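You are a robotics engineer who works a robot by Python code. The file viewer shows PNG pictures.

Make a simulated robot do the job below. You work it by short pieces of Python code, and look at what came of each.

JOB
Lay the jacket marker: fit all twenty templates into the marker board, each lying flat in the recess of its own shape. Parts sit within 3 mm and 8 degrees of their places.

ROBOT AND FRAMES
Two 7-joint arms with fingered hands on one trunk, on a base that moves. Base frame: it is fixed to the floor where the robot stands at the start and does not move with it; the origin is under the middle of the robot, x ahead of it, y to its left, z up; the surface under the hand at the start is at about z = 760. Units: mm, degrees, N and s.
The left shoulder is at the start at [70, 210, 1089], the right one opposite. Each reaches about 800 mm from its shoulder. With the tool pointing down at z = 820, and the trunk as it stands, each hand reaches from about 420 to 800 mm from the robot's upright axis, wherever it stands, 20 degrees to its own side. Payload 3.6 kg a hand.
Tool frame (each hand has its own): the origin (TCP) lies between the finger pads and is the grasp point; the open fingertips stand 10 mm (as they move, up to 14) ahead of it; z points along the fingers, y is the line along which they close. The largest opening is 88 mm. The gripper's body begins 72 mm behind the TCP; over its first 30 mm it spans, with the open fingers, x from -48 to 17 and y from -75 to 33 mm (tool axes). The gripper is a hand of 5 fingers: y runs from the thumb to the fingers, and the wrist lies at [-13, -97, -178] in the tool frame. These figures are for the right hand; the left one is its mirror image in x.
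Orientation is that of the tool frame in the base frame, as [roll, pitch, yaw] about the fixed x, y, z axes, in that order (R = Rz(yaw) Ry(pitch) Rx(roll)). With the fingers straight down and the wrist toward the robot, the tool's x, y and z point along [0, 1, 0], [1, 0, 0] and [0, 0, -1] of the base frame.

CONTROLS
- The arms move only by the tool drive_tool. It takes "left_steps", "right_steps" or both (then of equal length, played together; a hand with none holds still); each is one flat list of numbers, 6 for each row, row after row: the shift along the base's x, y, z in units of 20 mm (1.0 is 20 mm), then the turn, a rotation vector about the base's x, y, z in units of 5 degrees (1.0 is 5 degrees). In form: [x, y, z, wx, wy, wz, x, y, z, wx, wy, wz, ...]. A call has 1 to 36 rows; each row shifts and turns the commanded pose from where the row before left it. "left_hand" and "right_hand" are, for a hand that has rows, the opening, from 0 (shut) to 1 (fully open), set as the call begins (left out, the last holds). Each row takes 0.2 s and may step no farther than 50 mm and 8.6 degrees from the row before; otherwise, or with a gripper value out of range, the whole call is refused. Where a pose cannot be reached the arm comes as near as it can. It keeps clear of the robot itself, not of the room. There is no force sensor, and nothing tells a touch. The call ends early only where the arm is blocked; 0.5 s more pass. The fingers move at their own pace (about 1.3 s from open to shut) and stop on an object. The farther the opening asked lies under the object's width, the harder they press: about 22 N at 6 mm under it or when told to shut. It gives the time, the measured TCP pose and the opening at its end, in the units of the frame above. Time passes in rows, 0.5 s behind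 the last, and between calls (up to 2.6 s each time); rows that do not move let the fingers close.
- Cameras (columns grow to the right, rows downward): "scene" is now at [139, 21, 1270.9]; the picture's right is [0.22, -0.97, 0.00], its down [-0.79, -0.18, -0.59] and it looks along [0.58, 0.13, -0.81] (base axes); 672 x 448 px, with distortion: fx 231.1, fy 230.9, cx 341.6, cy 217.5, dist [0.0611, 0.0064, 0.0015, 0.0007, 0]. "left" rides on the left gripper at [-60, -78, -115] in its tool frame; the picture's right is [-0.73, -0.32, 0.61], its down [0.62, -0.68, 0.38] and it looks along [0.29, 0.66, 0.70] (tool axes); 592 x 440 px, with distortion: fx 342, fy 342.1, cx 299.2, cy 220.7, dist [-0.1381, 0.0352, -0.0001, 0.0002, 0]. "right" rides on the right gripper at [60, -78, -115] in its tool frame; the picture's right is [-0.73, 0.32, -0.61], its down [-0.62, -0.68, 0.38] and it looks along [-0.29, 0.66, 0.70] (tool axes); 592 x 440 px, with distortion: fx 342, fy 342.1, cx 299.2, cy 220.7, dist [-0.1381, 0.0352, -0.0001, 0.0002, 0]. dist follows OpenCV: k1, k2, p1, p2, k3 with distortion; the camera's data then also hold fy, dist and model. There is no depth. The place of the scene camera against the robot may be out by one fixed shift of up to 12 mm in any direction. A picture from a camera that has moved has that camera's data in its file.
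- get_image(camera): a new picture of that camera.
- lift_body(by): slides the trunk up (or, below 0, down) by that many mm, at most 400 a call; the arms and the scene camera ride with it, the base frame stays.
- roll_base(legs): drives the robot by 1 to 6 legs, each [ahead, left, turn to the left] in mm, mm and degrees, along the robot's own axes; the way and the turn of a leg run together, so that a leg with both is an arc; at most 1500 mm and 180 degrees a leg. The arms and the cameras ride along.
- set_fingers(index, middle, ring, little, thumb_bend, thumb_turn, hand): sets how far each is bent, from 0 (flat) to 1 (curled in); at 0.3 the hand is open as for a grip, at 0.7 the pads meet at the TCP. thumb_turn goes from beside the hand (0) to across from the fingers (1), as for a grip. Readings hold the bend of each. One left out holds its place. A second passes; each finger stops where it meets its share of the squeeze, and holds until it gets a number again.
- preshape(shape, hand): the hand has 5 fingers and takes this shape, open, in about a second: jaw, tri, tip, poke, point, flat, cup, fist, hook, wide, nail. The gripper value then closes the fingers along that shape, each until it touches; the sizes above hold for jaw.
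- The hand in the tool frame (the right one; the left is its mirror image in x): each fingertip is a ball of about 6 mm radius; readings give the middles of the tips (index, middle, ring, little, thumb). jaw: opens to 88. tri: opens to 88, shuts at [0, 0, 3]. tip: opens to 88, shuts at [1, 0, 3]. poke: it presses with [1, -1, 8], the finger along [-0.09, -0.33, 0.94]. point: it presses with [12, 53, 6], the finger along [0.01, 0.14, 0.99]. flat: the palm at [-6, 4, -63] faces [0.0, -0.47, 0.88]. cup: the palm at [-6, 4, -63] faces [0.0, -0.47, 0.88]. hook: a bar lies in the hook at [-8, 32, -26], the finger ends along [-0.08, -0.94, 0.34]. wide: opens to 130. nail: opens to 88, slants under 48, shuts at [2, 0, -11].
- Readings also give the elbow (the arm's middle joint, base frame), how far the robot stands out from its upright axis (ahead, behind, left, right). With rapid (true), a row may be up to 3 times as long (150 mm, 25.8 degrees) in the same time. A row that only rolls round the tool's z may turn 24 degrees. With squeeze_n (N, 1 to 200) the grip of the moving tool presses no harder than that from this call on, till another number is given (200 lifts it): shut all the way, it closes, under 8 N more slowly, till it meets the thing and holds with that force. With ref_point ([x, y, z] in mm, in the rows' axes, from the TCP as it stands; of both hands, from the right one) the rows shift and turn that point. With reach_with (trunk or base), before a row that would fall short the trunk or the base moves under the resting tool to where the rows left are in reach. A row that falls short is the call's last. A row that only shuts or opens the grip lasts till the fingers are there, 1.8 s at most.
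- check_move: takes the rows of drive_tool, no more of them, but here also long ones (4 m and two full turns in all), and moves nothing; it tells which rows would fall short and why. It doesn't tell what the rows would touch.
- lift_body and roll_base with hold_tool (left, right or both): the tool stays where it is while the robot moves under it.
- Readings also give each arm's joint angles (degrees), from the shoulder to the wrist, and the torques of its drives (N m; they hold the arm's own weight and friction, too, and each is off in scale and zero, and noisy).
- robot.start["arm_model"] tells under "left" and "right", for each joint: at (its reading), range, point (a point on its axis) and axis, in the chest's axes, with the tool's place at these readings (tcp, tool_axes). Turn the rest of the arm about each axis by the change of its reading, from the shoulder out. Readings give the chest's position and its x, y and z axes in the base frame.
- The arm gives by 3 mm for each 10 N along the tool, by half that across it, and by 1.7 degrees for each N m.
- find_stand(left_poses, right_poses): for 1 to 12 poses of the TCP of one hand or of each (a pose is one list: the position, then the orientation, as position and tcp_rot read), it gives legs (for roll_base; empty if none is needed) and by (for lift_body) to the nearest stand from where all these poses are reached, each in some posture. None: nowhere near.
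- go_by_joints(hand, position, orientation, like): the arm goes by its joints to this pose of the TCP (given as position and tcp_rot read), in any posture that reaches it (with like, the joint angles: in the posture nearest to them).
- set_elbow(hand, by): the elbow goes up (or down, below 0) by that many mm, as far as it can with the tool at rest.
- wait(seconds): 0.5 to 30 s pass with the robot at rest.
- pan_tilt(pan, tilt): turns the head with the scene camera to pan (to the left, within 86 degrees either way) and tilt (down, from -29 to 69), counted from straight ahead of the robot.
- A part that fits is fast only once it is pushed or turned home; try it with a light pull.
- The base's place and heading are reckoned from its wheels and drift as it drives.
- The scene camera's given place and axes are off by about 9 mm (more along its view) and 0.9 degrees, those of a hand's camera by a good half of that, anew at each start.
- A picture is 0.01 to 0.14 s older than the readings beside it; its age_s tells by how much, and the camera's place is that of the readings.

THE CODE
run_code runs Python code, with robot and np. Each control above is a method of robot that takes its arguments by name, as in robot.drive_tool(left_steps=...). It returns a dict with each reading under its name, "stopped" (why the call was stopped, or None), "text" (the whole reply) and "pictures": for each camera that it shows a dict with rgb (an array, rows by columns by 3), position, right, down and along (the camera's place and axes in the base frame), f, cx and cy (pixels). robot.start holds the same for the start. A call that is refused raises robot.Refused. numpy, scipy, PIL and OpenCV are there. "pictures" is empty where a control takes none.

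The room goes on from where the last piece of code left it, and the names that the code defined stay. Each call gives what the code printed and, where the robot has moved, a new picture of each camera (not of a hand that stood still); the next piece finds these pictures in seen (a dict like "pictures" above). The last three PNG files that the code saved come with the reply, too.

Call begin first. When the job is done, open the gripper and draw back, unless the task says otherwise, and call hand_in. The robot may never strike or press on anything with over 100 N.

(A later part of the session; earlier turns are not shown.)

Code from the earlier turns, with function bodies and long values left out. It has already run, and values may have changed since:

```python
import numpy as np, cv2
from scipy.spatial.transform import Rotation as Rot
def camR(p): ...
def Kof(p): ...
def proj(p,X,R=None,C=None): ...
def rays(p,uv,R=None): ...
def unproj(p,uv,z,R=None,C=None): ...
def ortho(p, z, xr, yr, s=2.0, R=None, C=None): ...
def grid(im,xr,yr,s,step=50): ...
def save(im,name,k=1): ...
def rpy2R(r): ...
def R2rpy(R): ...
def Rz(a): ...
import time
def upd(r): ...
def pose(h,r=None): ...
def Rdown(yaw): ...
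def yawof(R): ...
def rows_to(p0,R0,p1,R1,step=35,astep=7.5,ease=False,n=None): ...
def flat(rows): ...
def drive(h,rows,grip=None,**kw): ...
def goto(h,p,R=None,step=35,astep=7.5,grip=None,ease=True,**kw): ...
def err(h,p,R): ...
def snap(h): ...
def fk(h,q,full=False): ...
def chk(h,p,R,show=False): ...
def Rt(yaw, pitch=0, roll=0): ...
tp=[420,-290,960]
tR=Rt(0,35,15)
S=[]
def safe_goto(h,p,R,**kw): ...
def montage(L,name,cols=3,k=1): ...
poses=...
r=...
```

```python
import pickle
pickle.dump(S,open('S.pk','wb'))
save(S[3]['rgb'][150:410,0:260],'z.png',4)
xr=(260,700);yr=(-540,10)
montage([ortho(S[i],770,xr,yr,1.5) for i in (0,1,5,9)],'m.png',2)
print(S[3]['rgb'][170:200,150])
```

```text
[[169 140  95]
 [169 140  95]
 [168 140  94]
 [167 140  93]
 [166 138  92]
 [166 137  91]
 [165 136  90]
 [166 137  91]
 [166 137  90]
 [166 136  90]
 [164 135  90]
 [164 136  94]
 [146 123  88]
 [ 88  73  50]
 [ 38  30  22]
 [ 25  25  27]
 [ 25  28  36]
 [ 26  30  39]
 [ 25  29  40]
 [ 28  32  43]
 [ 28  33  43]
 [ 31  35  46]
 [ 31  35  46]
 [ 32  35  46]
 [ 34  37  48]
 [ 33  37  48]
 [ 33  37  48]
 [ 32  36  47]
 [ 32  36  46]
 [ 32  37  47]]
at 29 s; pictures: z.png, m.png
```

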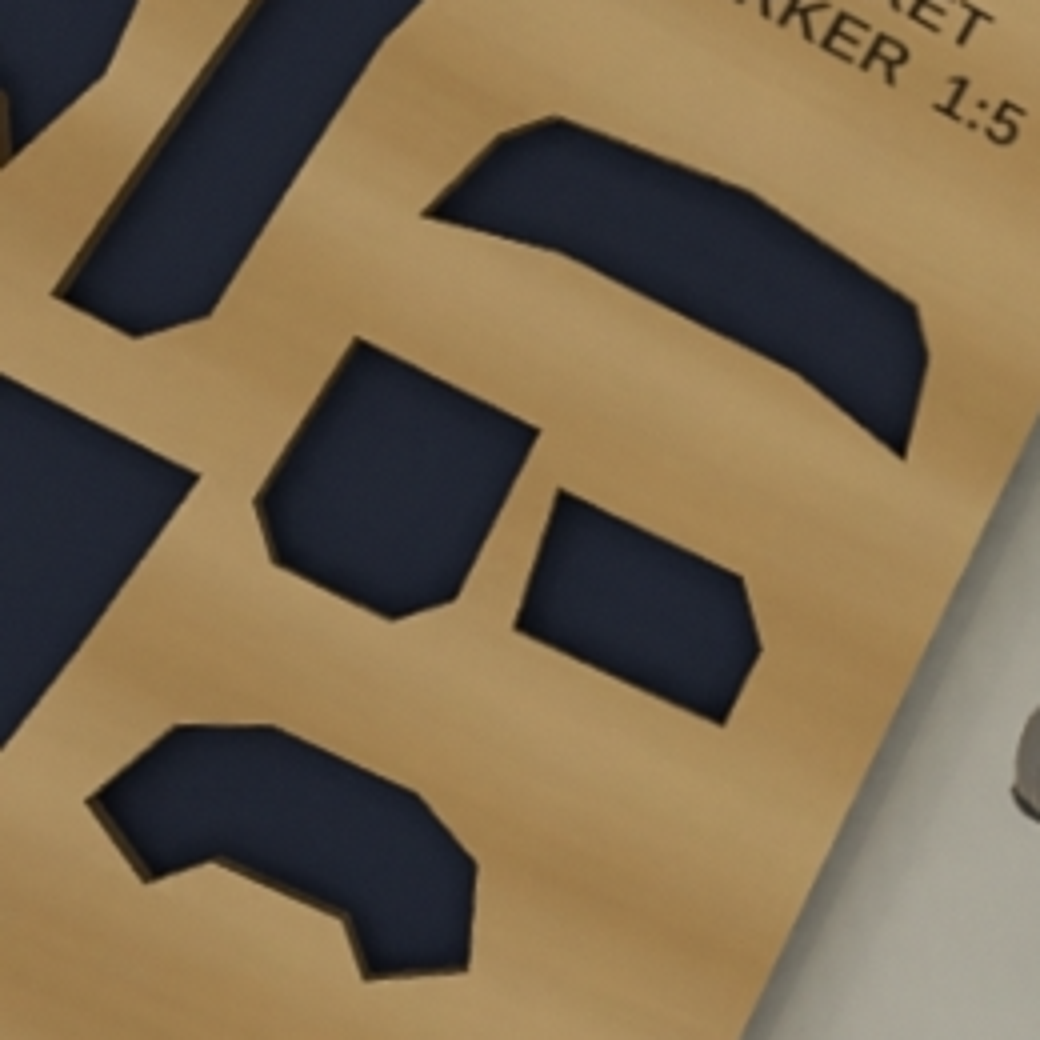

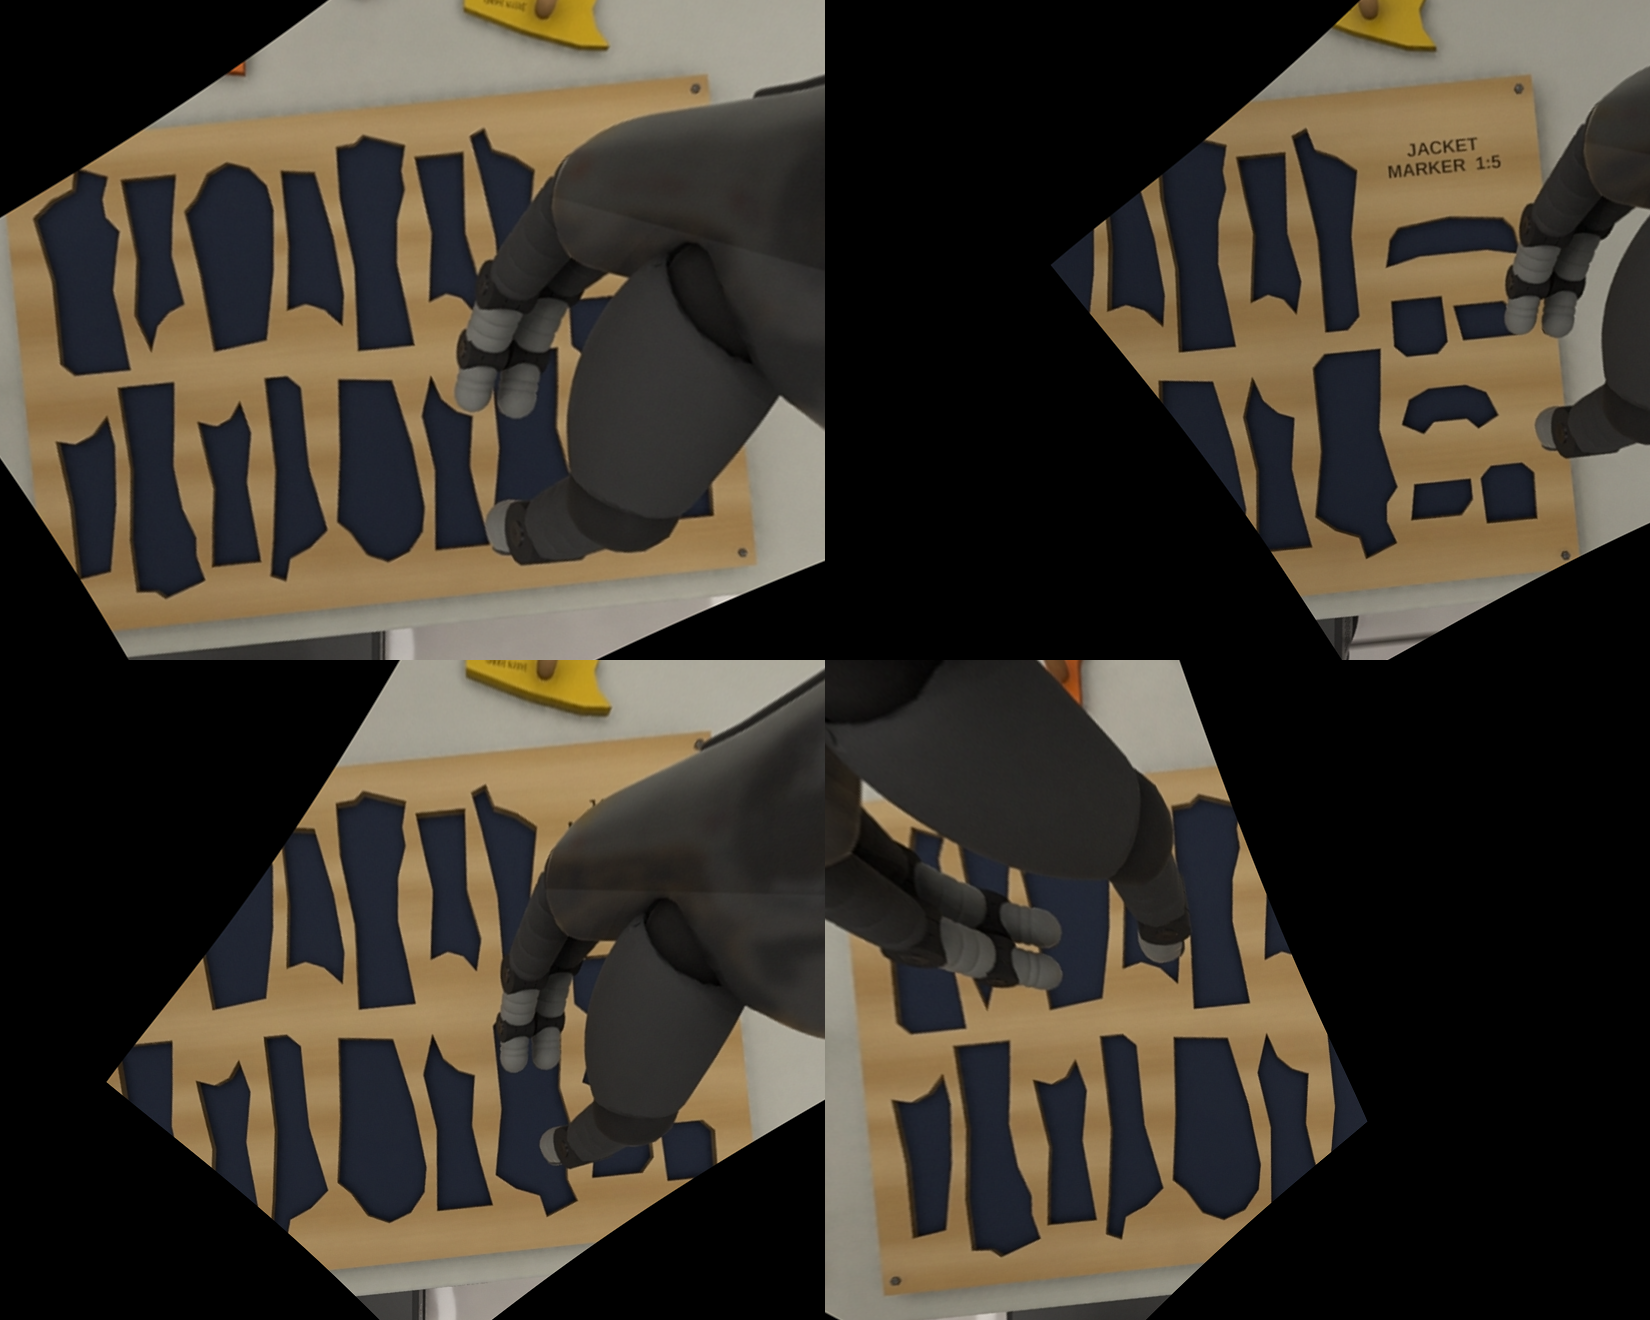

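```python
A=np.stack([s['rgb'] for s in S]).astype(float)
sd=A.std(0).mean(2)
hm=(sd<9).astype(np.uint8)
hm=cv2.morphologyEx(hm,cv2.MORPH_OPEN,np.ones((3,3)))
n,lab,st,_=cv2.connectedComponentsWithStats(hm); hm=(lab==1+np.argmax(st[1:,4])).astype(np.uint8)
hm=cv2.morphologyEx(hm,cv2.MORPH_CLOSE,np.ones((15,15)))
hm[:,450:]|=(np.arange(440)[:,None]>150).astype(np.uint8)
HM=cv2.dilate(hm,np.ones((13,13)))
xr=(260,700);yr=(-540,10);s=2.0
def orth_valid(p,z,xr,yr,s,mask=None,R=None,C=None):
    q=dict(p); m=np.full(p['rgb'].shape[:2],255,np.uint8); m[:3]=0;m[-3:]=0;m[:,:3]=0;m[:,-3:]=0
    if mask is not None: m[mask>0]=0
    q['rgb']=m
    return ortho(q,z,xr,yr,s,R,C)>250
acc=None
for i in [0,1,2,3,4,5,6,7,8,9,11,12,10]:
    o=ortho(S[i],770,xr,yr,s).astype(np.float32); v=orth_valid(S[i],770,xr,yr,s,HM)
    if acc is None: acc=o*v[...,None]; wt=v.astype(np.float32); continue
    ref=(acc/np.maximum(wt,1e-6)[...,None])[...,0]
    W=np.eye(3,dtype=np.float32)
    both=cv2.erode((v&(wt>0)).astype(np.uint8),np.ones((15,15)))
    for bl in (21,7):
        cc,W=cv2.findTransformECC(o[...,0].copy(),ref.copy(),W,cv2.MOTION_HOMOGRAPHY,(3,60,1e-5),both,bl) if False else (0,W)
    # ECC with mask on both by filling
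    a=np.where(both>0,ref,0).astype(np.float32); b=o[...,0].copy()
    W=np.eye(3,dtype=np.float32)
    for bl in (21,7):
        cc,W=cv2.findTransformECC(b,ref.astype(np.float32),W,cv2.MOTION_HOMOGRAPHY,(3,60,1e-5),both,bl) if False else (0,W)
    # simple: optical-flow on corners
    g0=np.clip(ref,0,255).astype(np.uint8); g1=np.clip(o[...,0],0,255).astype(np.uint8)
    pts=cv2.goodFeaturesToTrack(g0,300,0.05,12,mask=cv2.erode(both,np.ones((21,21))),blockSize=9)
    p1,stt,e=cv2.calcOpticalFlowPyrLK(g0,g1,pts,None,winSize=(31,31),maxLevel=2)
    H,inl=cv2.findHomography(p1[stt[:,0]>0],pts[stt[:,0]>0],cv2.RANSAC,2.0)
    print(i,len(pts),inl.sum(),np.round(np.median((p1-pts)[:,0],0)/s,1))
    o=cv2.warpPerspective(o,H,o.shape[1::-1]); v=cv2.warpPerspective(v.astype(np.float32),H,o.shape[1::-1])>0.99
    acc+=o*v[...,None]; wt+=v
mos=np.clip(acc/np.maximum(wt,1e-6)[...,None],0,255).astype(np.uint8)
dark=((mos[...,0]<105)&(wt>0)).astype(np.uint8)
cs,_=cv2.findContours(dark,cv2.RETR_EXTERNAL,cv2.CHAIN_APPROX_NONE)
cs=[c for c in cs if 1500<cv2.contourArea(c)<40000 and c[:,0,1].max()<840]
vis=mos.copy();polys0=[]
for c in cs:
    ap=cv2.approxPolyDP(c,1.8,True)[:,0]
    polys0.append(np.c_[xr[1]-(ap[:,1]+.5)/s, yr[1]-(ap[:,0]+.5)/s])
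    for q in ap: cv2.circle(vis,tuple(int(x) for x in q),2,(255,0,0),-1)
    cv2.putText(vis,'%d:%d'%(len(polys0)-1,len(ap)),tuple(int(x) for x in ap.mean(0)-[15,0]),0,0.5,(0,255,0),1)
print(len(cs)); save(vis,'m.png',1.6)
```

```text
1 16 14 [-2.4  0.9]
2 66 62 [-0.9 -1. ]
3 54 50 [-3.5  1.2]
4 41 41 [-0.6  2.6]
5 54 48 [ 0.8 -0.7]
6 41 39 [ 3.5 -0.3]
7 29 26 [3.2 3.7]
8 26 26 [6.2 1.9]
9 43 39 [ 7.1 -1.3]
11 97 83 [ 3.8 -0.3]
12 60 58 [-2.   0.4]
10 86 71 [ 5.7 -3.1]
20
at 29 s; pictures: m.png
```

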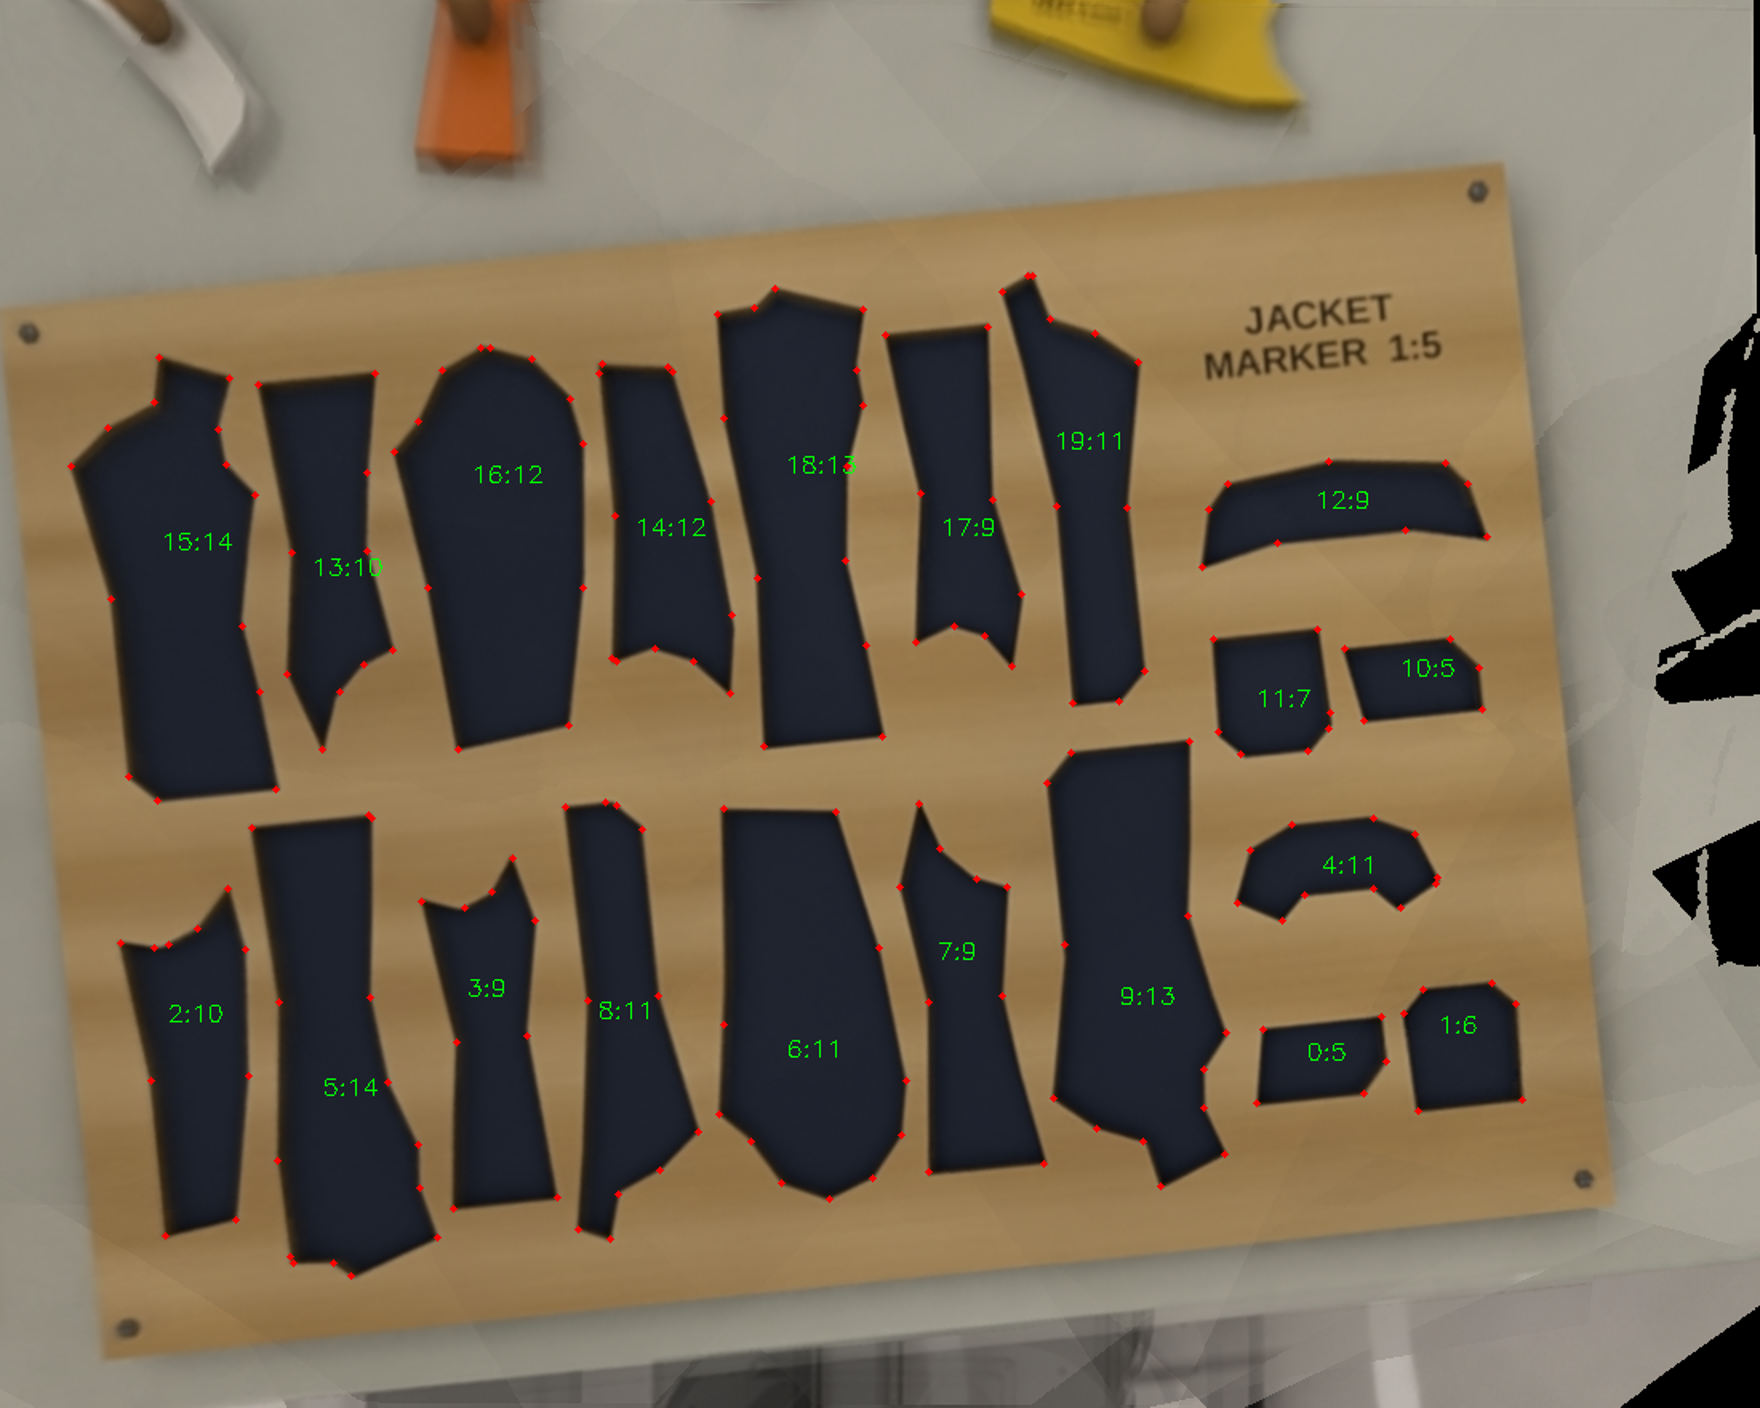

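```python
PX={
'frontA':[(160,357),(230,378),(219,429),(226,464),(255,494),(242,626),(277,789),(158,800),(128,776),(111,599),(71,466),(108,428),(154,402)],
'frontB':[(1161,1186),(1224,1154),(1204,1108),(1204,1069),(1226,1032),(1188,915),(1190,741),(1071,752),(1047,783),(1065,945),(1054,1098),(1097,1128),(1143,1141)],
'tealA':[(258,384),(375,373),(367,551),(393,650),(364,664),(340,691),(322,749),(287,674),(292,552)],
'tealB':[(929,1172),(1044,1163),(1002,995),(1007,887),(977,879),(940,848),(919,803),(900,887),(929,1002)],
'greenA':[(486,347),(532,359),(570,399),(583,444),(583,588),(569,725),(458,749),(428,588),(394,451),(418,421),(442,370)],
'greenB':[(829,1198),(873,1178),(901,1135),(906,1080),(879,948),(836,812),(724,809),(726,972),(719,1113),(751,1141),(781,1183)],
'yellowA':[(601,364),(671,368),(711,501),(734,625),(730,693),(694,661),(655,648),(613,660),(616,516)],
'yellowB':[(165,1236),(236,1220),(249,1076),(245,949),(228,888),(198,928),(161,948),(121,943),(151,1080)],
'backA':[(717,314),(754,308),(775,288),(863,309),(857,370),(863,405),(847,466),(846,561),(883,737),(764,746),(758,578),(724,418)],
'backB':[(292,1262),(333,1263),(351,1276),(437,1237),(420,1188),(418,1144),(388,1082),(370,997),(372,816),(252,828),(279,1002),(278,1161)],
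'orangeA':[(885,335),(988,327),(993,499),(1022,594),(1012,666),(985,635),(954,626),(916,642),(921,493)],
'orangeB':[(453,1208),(557,1197),(527,1035),(535,920),(512,858),(492,891),(465,908),(421,901),(457,1042)],
'facingA':[(1002,291),(1031,275),(1050,319),(1095,333),(1138,362),(1127,507),(1145,671),(1119,701),(1073,703),(1057,506)],
'facingB':[(578,1229),(610,1239),(618,1194),(660,1170),(698,1132),(658,995),(642,829),(611,802),(565,807),(588,1000)],
'white':[(1202,567),(1209,509),(1228,484),(1329,461),(1445,463),(1468,484),(1487,537),(1406,530),(1277,543)],
'grey':[(1237,903),(1250,850),(1292,824),(1373,818),(1415,834),(1438,881),(1400,907),(1374,888),(1305,895),(1282,920)],
'pinkA':[(1213,639),(1318,629),(1331,722),(1308,751),(1241,755),(1218,732)],
'pinkB':[(1418,1110),(1522,1100),(1516,1003),(1492,983),(1423,989),(1404,1013)],
'brownA':[(1344,648),(1450,639),(1479,667),(1482,709),(1364,720)],
'brownB':[(1257,1103),(1364,1093),(1386,1061),(1382,1016),(1263,1029)]}
REC={k:np.array([[700-b/3.2,10-a/3.2] for a,b in v]) for k,v in PX.items()}
src3=r'''
from scipy.optimize import least_squares
from scipy.ndimage import map_coordinates, gaussian_filter1d
import scipy.sparse as sp
def sarea(V): return 0.5*np.sum(V[:,0]*np.roll(V[:,1],-1)-np.roll(V[:,0],-1)*V[:,1])
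def centroid(V):
    W=np.roll(V,-1,0); c=V[:,0]*W[:,1]-W[:,0]*V[:,1]
    return ((V+W)*c[:,None]).sum(0)/(3*c.sum())
def samples(V,sp_=3.0,marg=1.5):
    # returns edge idx, t, outward normal
    sg=np.sign(sarea(V)); E=[];T=[];N=[]
    for i in range(len(V)):
        d=V[(i+1)%len(V)]-V[i]; L=np.linalg.norm(d)
        n=max(1,int((L-2*marg)/sp_)+1)
        ts=np.linspace(marg,L-marg,n)/L if n>1 else np.array([.5])
        E+= [i]*n; T+=list(ts); N+=[sg*np.array([d[1],-d[0]])/L]*n
    return np.array(E),np.array(T),np.array(N)
def offset(V,d):
    sg=np.sign(sarea(V)); D=np.roll(V,-1,0)-V; D/=np.linalg.norm(D,axis=1)[:,None]
    N=sg*np.c_[D[:,1],-D[:,0]]; N0=np.roll(N,1,0)
    return V+d*(N+N0)/(1+(N*N0).sum(1))[:,None]
def profiles(p,X,Nw,Tw,R,C,rng,mask=None,ext=2.5):
    uv=proj(p,X,R,C); ut=proj(p,X+0.5*Tw,R,C)-uv; un=proj(p,X+0.5*Nw,R,C)-uv
    n=np.c_[ut[:,1],-ut[:,0]]; n/=np.maximum(np.linalg.norm(n,axis=1),1e-9)[:,None]; n*=np.sign((n*un).sum(1))[:,None]
    H,W=p['rgb'].shape[:2]
    m=rng+ext+1
    ok=(uv[:,0]>m)&(uv[:,0]<W-1-m)&(uv[:,1]>m)&(uv[:,1]<H-1-m)
    if mask is not None:
        ii=np.clip(np.round(uv).astype(int),0,[W-1,H-1]); ok&=mask[ii[:,1],ii[:,0]]==0
    ss=np.arange(-rng-ext,rng+ext+.01,0.25)
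    Q=(uv[:,None,:]+ss[None,:,None]*n[:,None,:]).astype(np.float32)
    pr=cv2.remap(p['rgb'].astype(np.float32),Q[...,0],Q[...,1],cv2.INTER_CUBIC)
    return uv,n,ok,ss,pr,2*(un*n).sum(1)
def peak(g,ss,rng):
    g=np.where(np.abs(ss)[None,:]<=rng,g,-1e9); j=np.clip(g.argmax(1),1,len(ss)-2); i=np.arange(len(g))
    a,b,c=g[i,j-1],g[i,j],g[i,j+1]
    good=(a>-1e8)&(c>-1e8)
    den=a-2*b+c; d=np.where(good&(den<0),0.5*(a-c)/np.where(den==0,1,den),0)
    return ss[j]+d*0.25,b,good,j
def iswood(c): return (c[...,0]>105)&(c[...,0]-c[...,2]>42)&(c[...,0]-c[...,1]>12)&(c[...,0]-c[...,1]<48)&(c[...,2]>45)
def meas_recess(p,V,z,R,C,rng,mask=None,sp_=3.0):
    E,T,N=samples(V,sp_); W=np.roll(V,-1,0)
    X=np.c_[V[E]+(W-V)[E]*T[:,None],np.full(len(E),z)]
    Nw=np.c_[N,0*T]; Tw=np.c_[-N[:,1],N[:,0],0*T]
    uv,n,ok,ss,pr,sc=profiles(p,X,Nw,Tw,R,C,rng,mask)
    g=gaussian_filter1d(pr[...,0],1.5,axis=1,order=1)*4
    s,b,good,j=peak(g,ss,rng); i=np.arange(len(E))
    out=pr[i,np.clip(j+9,0,len(ss)-1)]; inn=pr[i,np.clip(j-9,0,len(ss)-1)]
    ok&=good&(b>18)&iswood(out)&(inn[:,0]<100)&(sc>0.45)
    return E[ok],T[ok],(uv+s[:,None]*n)[ok]
MOUNT={'right':(np.array([60,-78,-115.]),),'left':(np.array([-60,-78,-115.]),)}
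def camfix(p,he,dl=None):
    # he: rotvec(deg, camera axes), shift (camera axes)
    R=camR(p); C=np.array(p['position'],float)
    C=C+R@he[3:6]; R=R@Rot.from_rotvec(np.radians(he[:3])).as_matrix()
    if dl is not None:
        C=C+dl[3:6]; R=Rot.from_rotvec(np.radians(dl[:3])).as_matrix()@R
    return R,C
def linres(A,B,ray,R,C,f):
    a=(A-C)@R; b=(B-C)@R; l=np.cross(a,b)
    return f*(l*ray).sum(1)/np.hypot(l[:,0],l[:,1])
def nrays(p,uv):
    if len(uv)==0: return np.zeros((0,3))
    return rays(p,uv,np.eye(3))
'''
open('vis.py','w').write(src3); exec(src3)
names=list(REC); off=np.cumsum([0]+[len(REC[k]) for k in names])
def gather(p,R,C,zb,rng,mask,keys=None,REC_=None):
    REC_=REC_ or REC
    I=[];J=[];U=[]
    for k,o in zip(names,off):
        if keys is not None and k not in keys: continue
        E,T,uv=meas_recess(p,REC_[k],zb,R,C,rng,mask)
        I+=list(o+E); J+=list(o+(E+1)%len(REC_[k])); U+=list(uv)
    return np.array(I,int),np.array(J,int),nrays(p,np.array(U))
def fitview(p,he,zb,dl,mask,rngs=(12,7,3,2),sig=(1.5,8)):
    Vall=np.c_[np.vstack([REC[k] for k in names]),np.full(off[-1],zb)]
    for rng in rngs:
        I,J,ry=gather(p,*camfix(p,he,dl),zb,rng,mask)
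        f=lambda d: np.r_[linres(Vall[I],Vall[J],ry,*camfix(p,he,d),p['f']),d[:3]/sig[0],d[3:]/sig[1]]
        o=least_squares(f,dl,loss='soft_l1',f_scale=0.5); dl=o.x
    return dl,len(I),np.median(np.abs(o.fun))
he=np.zeros(6);zb=770.;DL=[]
for i,p in enumerate(S):
    dl,n,e=fitview(p,he,zb,np.zeros(6),HM); DL.append(dl); print(i,np.round(dl,2),n,round(e,2))
```

```text
0 [ 0.03  0.05 -0.02  0.43 -0.12 -0.37] 1171 0.2
1 [-0.25  0.18  0.12  2.27 -0.03 -1.72] 835 0.32
2 [-0.36  0.07  0.16  0.12  0.6  -0.88] 590 0.35
3 [-0.38  0.19  0.02  2.82 -1.55 -1.85] 412 0.49
4 [ 0.12  0.43  0.06  4.39 -1.03 -1.57] 591 0.35
5 [-0.17  0.1  -0.08  0.56  1.97 -2.53] 839 0.33
6 [-0.2  -0.04 -0.07  0.29  4.78 -1.83] 748 0.3
7 [-0.03  0.4   0.03  5.19  3.56 -2.28] 585 0.34
8 [-0.25 -0.31 -0.06  0.39  7.55  0.56] 573 0.32
9 [ 0.02 -0.37 -0.12 -3.13  7.16 -0.39] 753 0.26
10 [ 0.27 -0.3   0.01 -4.18  4.41 -0.8 ] 1029 0.22
11 [-0.15 -0.37 -0.08 -2.86  3.93  1.27] 1182 0.2
12 [ 0.17  0.69 -0.16  3.98 -2.66  0.67] 680 0.33
at 29 s; pictures: none, as the robot has not moved
```

```python
def BA(S,masks,he,zb,DL,sig=(0.12,0.5),rng=2.0,fit_tilt=False):
    global REC
    M=[gather(p,*camfix(p,he,dl),zb,rng,m) for p,dl,m in zip(S,DL,masks)]
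    V0=np.vstack([REC[k] for k in names]); nv=len(V0); nS=len(S)
    x0=np.r_[he,zb,np.ravel(DL),V0.ravel()]
    def f(x):
        he=x[:6];zb=x[6];D=x[7:7+6*nS].reshape(-1,6);V=x[7+6*nS:].reshape(-1,2); V3=np.c_[V,np.full(nv,zb)]
        r=[linres(V3[I],V3[J],ry,*camfix(p,he,d),p['f'])/0.4 for (I,J,ry),p,d in zip(M,S,D)]
        r=np.concatenate(r); r=np.sign(r)*np.sqrt(2*(np.sqrt(1+r*r)-1))
        return np.r_[r,(D/np.repeat(sig,3)).ravel(),((V-V0)/20).ravel()]
    nr=sum(len(m[0]) for m in M); Sp=sp.lil_matrix((nr+6*nS+2*nv,len(x0)),dtype=int); r0=0;b=7+6*nS
    for i,(I,J,ry) in enumerate(M):
        rr=np.arange(r0,r0+len(I)); Sp[r0:r0+len(I),:7]=1; Sp[r0:r0+len(I),7+6*i:13+6*i]=1
        for c in (b+2*I,b+2*I+1,b+2*J,b+2*J+1): Sp[rr,c]=1
        r0+=len(I)
    for i in range(6*nS+2*nv): Sp[nr+i,7+i]=1
    from scipy.optimize._numdiff import approx_derivative, group_columns
    Sp=Sp.tocsr(); gr=group_columns(Sp); x=x0.copy()
    for it in range(12):
        r=f(x); Jm=approx_derivative(f,x,method='2-point',abs_step=1e-4,sparsity=(Sp,gr)); Hs=(Jm.T@Jm).toarray()
        dx=-np.linalg.solve(Hs+1e-6*np.eye(len(x)),Jm.T@r); x=x+dx
        if np.abs(dx).max()<2e-3: break
    cov=np.sqrt(np.diag(np.linalg.inv(Hs)))
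    V=x[b:].reshape(-1,2); REC={k:V[off[i]:off[i+1]] for i,k in enumerate(names)}
    r=f(x); print('it',it,'med px',np.median(np.abs(r[:nr]))*.4,'sd he',np.round(cov[:7],2))
    return x[:6],x[6],list(x[7:b].reshape(-1,6))
t=time.time()
for k in range(2):
    he,zb,DL=BA(S,[HM]*len(S),he,zb,DL)
    print(np.round(he,2),round(zb,2))
print(np.round(DL,2)); print(time.time()-t)
```

```text
it 4 med px 0.08249622267604691 sd he [0.04 0.04 0.07 0.6  0.27 1.06 1.16]
[-0.08  0.22 -0.4   0.59 -2.96  5.79] 770.87
it 4 med px 0.08144324553960831 sd he [0.04 0.04 0.07 0.6  0.27 1.06 1.16]
[-0.08  0.22 -0.4   0.78 -2.95  5.57] 771.22
[[-0.01 -0.04 -0.05 -0.52 -0.3   0.32]
 [ 0.04 -0.06  0.02  0.39  0.46 -0.03]
 [ 0.08  0.04  0.05  0.59  0.17  0.64]
 [ 0.   -0.05 -0.03 -0.09 -0.63  0.51]
 [ 0.04  0.01  0.05 -0.08 -0.17  0.83]
 [ 0.    0.01 -0.08 -0.17  0.29 -0.88]
 [ 0.   -0.01 -0.04 -0.55 -0.57 -0.76]
 [ 0.08  0.05  0.02  0.25  0.14 -1.27]
 [-0.09 -0.02  0.04 -0.11 -0.5   0.02]
 [-0.08 -0.03 -0.02  0.14  0.46 -0.64]
 [ 0.07 -0.05  0.03  0.2   0.02 -0.33]
 [-0.04 -0.11 -0.01 -0.58  0.26  1.25]
 [ 0.17  0.01 -0.04  0.56  0.49  0.37]]
2.409269094467163
at 29 s; pictures: none, as the robot has not moved
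```

```python
S2=[]
poses=[([640,-420,880],(0,20,10)),([680,-420,850],(20,10,0)),([680,-260,860],(10,20,10)),([680,-120,860],(20,20,10)),([680,-20,880],(40,20,10)),([540,30,880],(45,20,10)),([400,0,880],(60,20,10)),([400,-60,860],(90,20,0))]
for p,a in poses:
    r=safe_goto('right',p,Rt(*a))
    if r is None: continue
    S2.append(snap('right')); print(p,a,err('right',p,Rt(*a)),r['chest position'],r['time'])
montage(S2,'m.png',3)
```

```text
[640, -420, 880] (0, 20, 10) (array([0.3, 1.8, 1.3]), array([ 0.31, -0.  ,  0.05])) [2.2, -0.6, 1084.6] 31.1
skip [ 680 -420  850] right hand would fall short: row 2 (row 2: the arm is stretched; short by 17.0 mm and 9.0 degrees; no clear posture reaches the last pose from here; it does wit
[680, -260, 860] (10, 20, 10) (array([ 0.3, -1.3, -0.8]), array([ 0.01,  0.02, -0.05])) [4.1, 0.1, 1091.9] 33.2
[680, -120, 860] (20, 20, 10) (array([-1.8,  0.5,  1.4]), array([0.1 , 0.05, 0.15])) [3.1, 1.3, 1088.6] 35.9
skip [680 -20 880] right hand would fall short: row 1 (row 1: the arm is stretched; short by 68.0 mm and 14.0 degrees; no clear posture reaches the last pose from here; it does wi
[540, 30, 880] (45, 20, 10) (array([ 2.6,  0.5, -1. ]), array([ 0.12, -0.27, -0.09])) [3.0, 1.7, 1088.5] 38.7
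[400, 0, 880] (60, 20, 10) (array([-1.6, -0.4,  0.7]), array([-0.34,  0.23, -0.08])) [1.9, 1.5, 1087.4] 40.6
[400, -60, 860] (90, 20, 0) (array([0.1, 0.9, 0.6]), array([ 0.1, -0. , -0.2])) [2.2, 1.3, 1090.0] 42.6
at 43 s; pictures: scene, right, m.png
```

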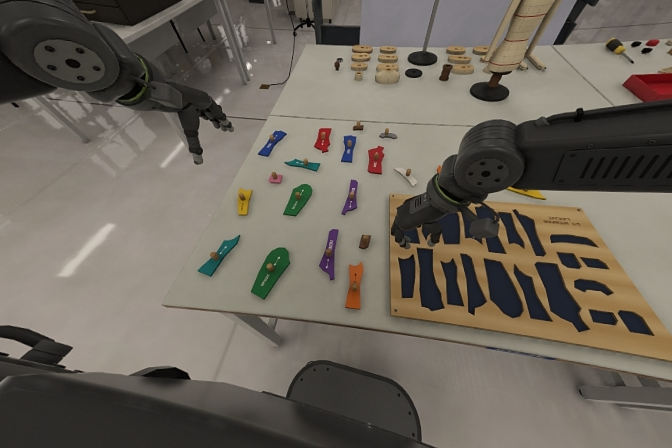

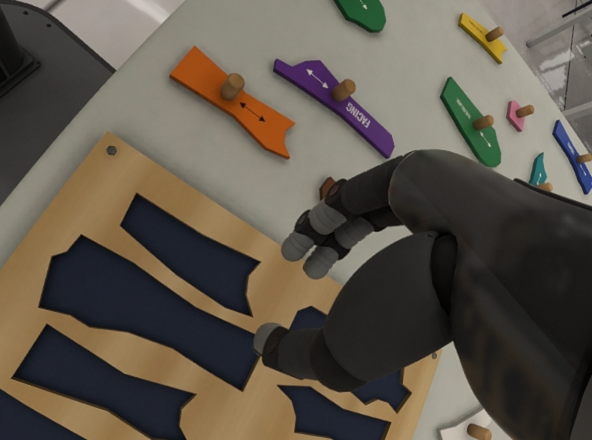

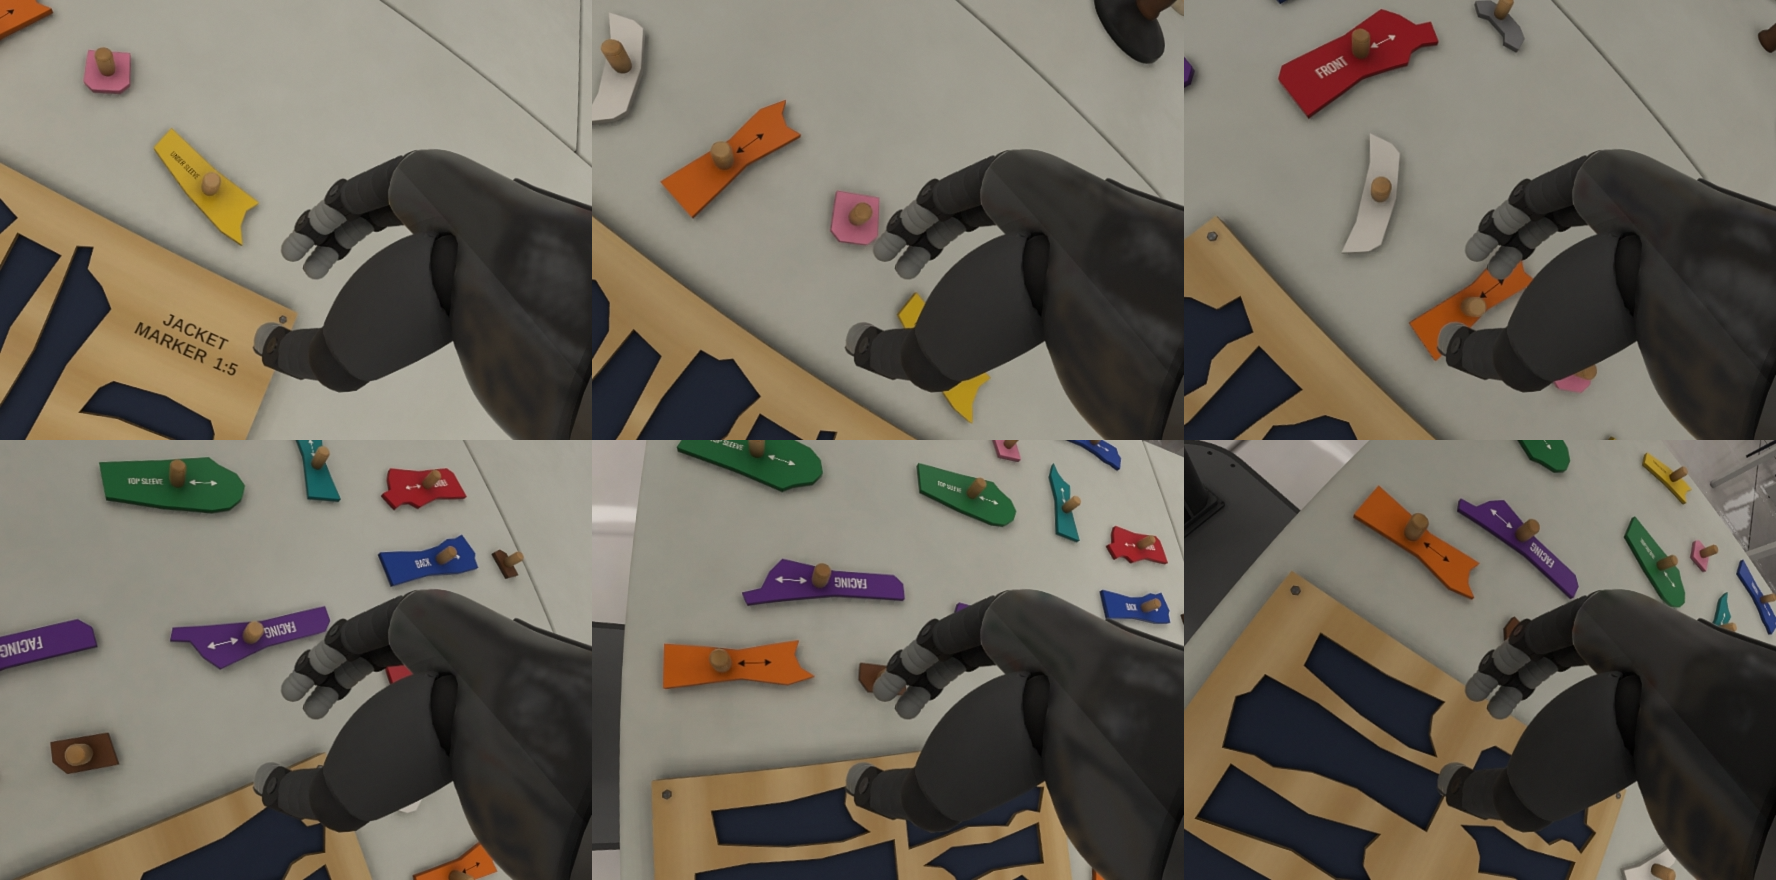

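```python
montage([cv2.resize(x,None,fx=5,fy=5,interpolation=cv2.INTER_CUBIC) for x in [S2[5]['rgb'][35:175,160:320],S2[1]['rgb'][90:230,55:215],S2[2]['rgb'][0:140,90:250],S2[0]['rgb'][115:255,130:290]]],'z.png',2)
for p in S2:
    dl,n,e=fitview(p,he,zb,np.zeros(6),HM,rngs=(5,3,2),sig=(0.12*2.5,0.6*2.5)); print(np.round(dl,2),n,round(e,2)); p['dl']=dl
for p,d in zip(S,DL): p['dl']=d
```

```text
[ 0.13 -0.    0.03 -0.94  0.55  0.04] 168 0.12
[ 0.02 -0.04  0.07  0.21  0.04 -0.74] 99 0.08
[ 0.05 -0.    0.13 -0.03 -0.01 -0.9 ] 90 0.11
[ 0.02  0.04 -0.02 -0.15 -0.03 -0.19] 50 0.07
[ 0.03  0.06 -0.02 -0.24 -0.08 -0.41] 225 0.1
[ 0.14 -0.01  0.13 -0.46 -0.4   0.67] 366 0.1
at 43 s; pictures: z.png
```

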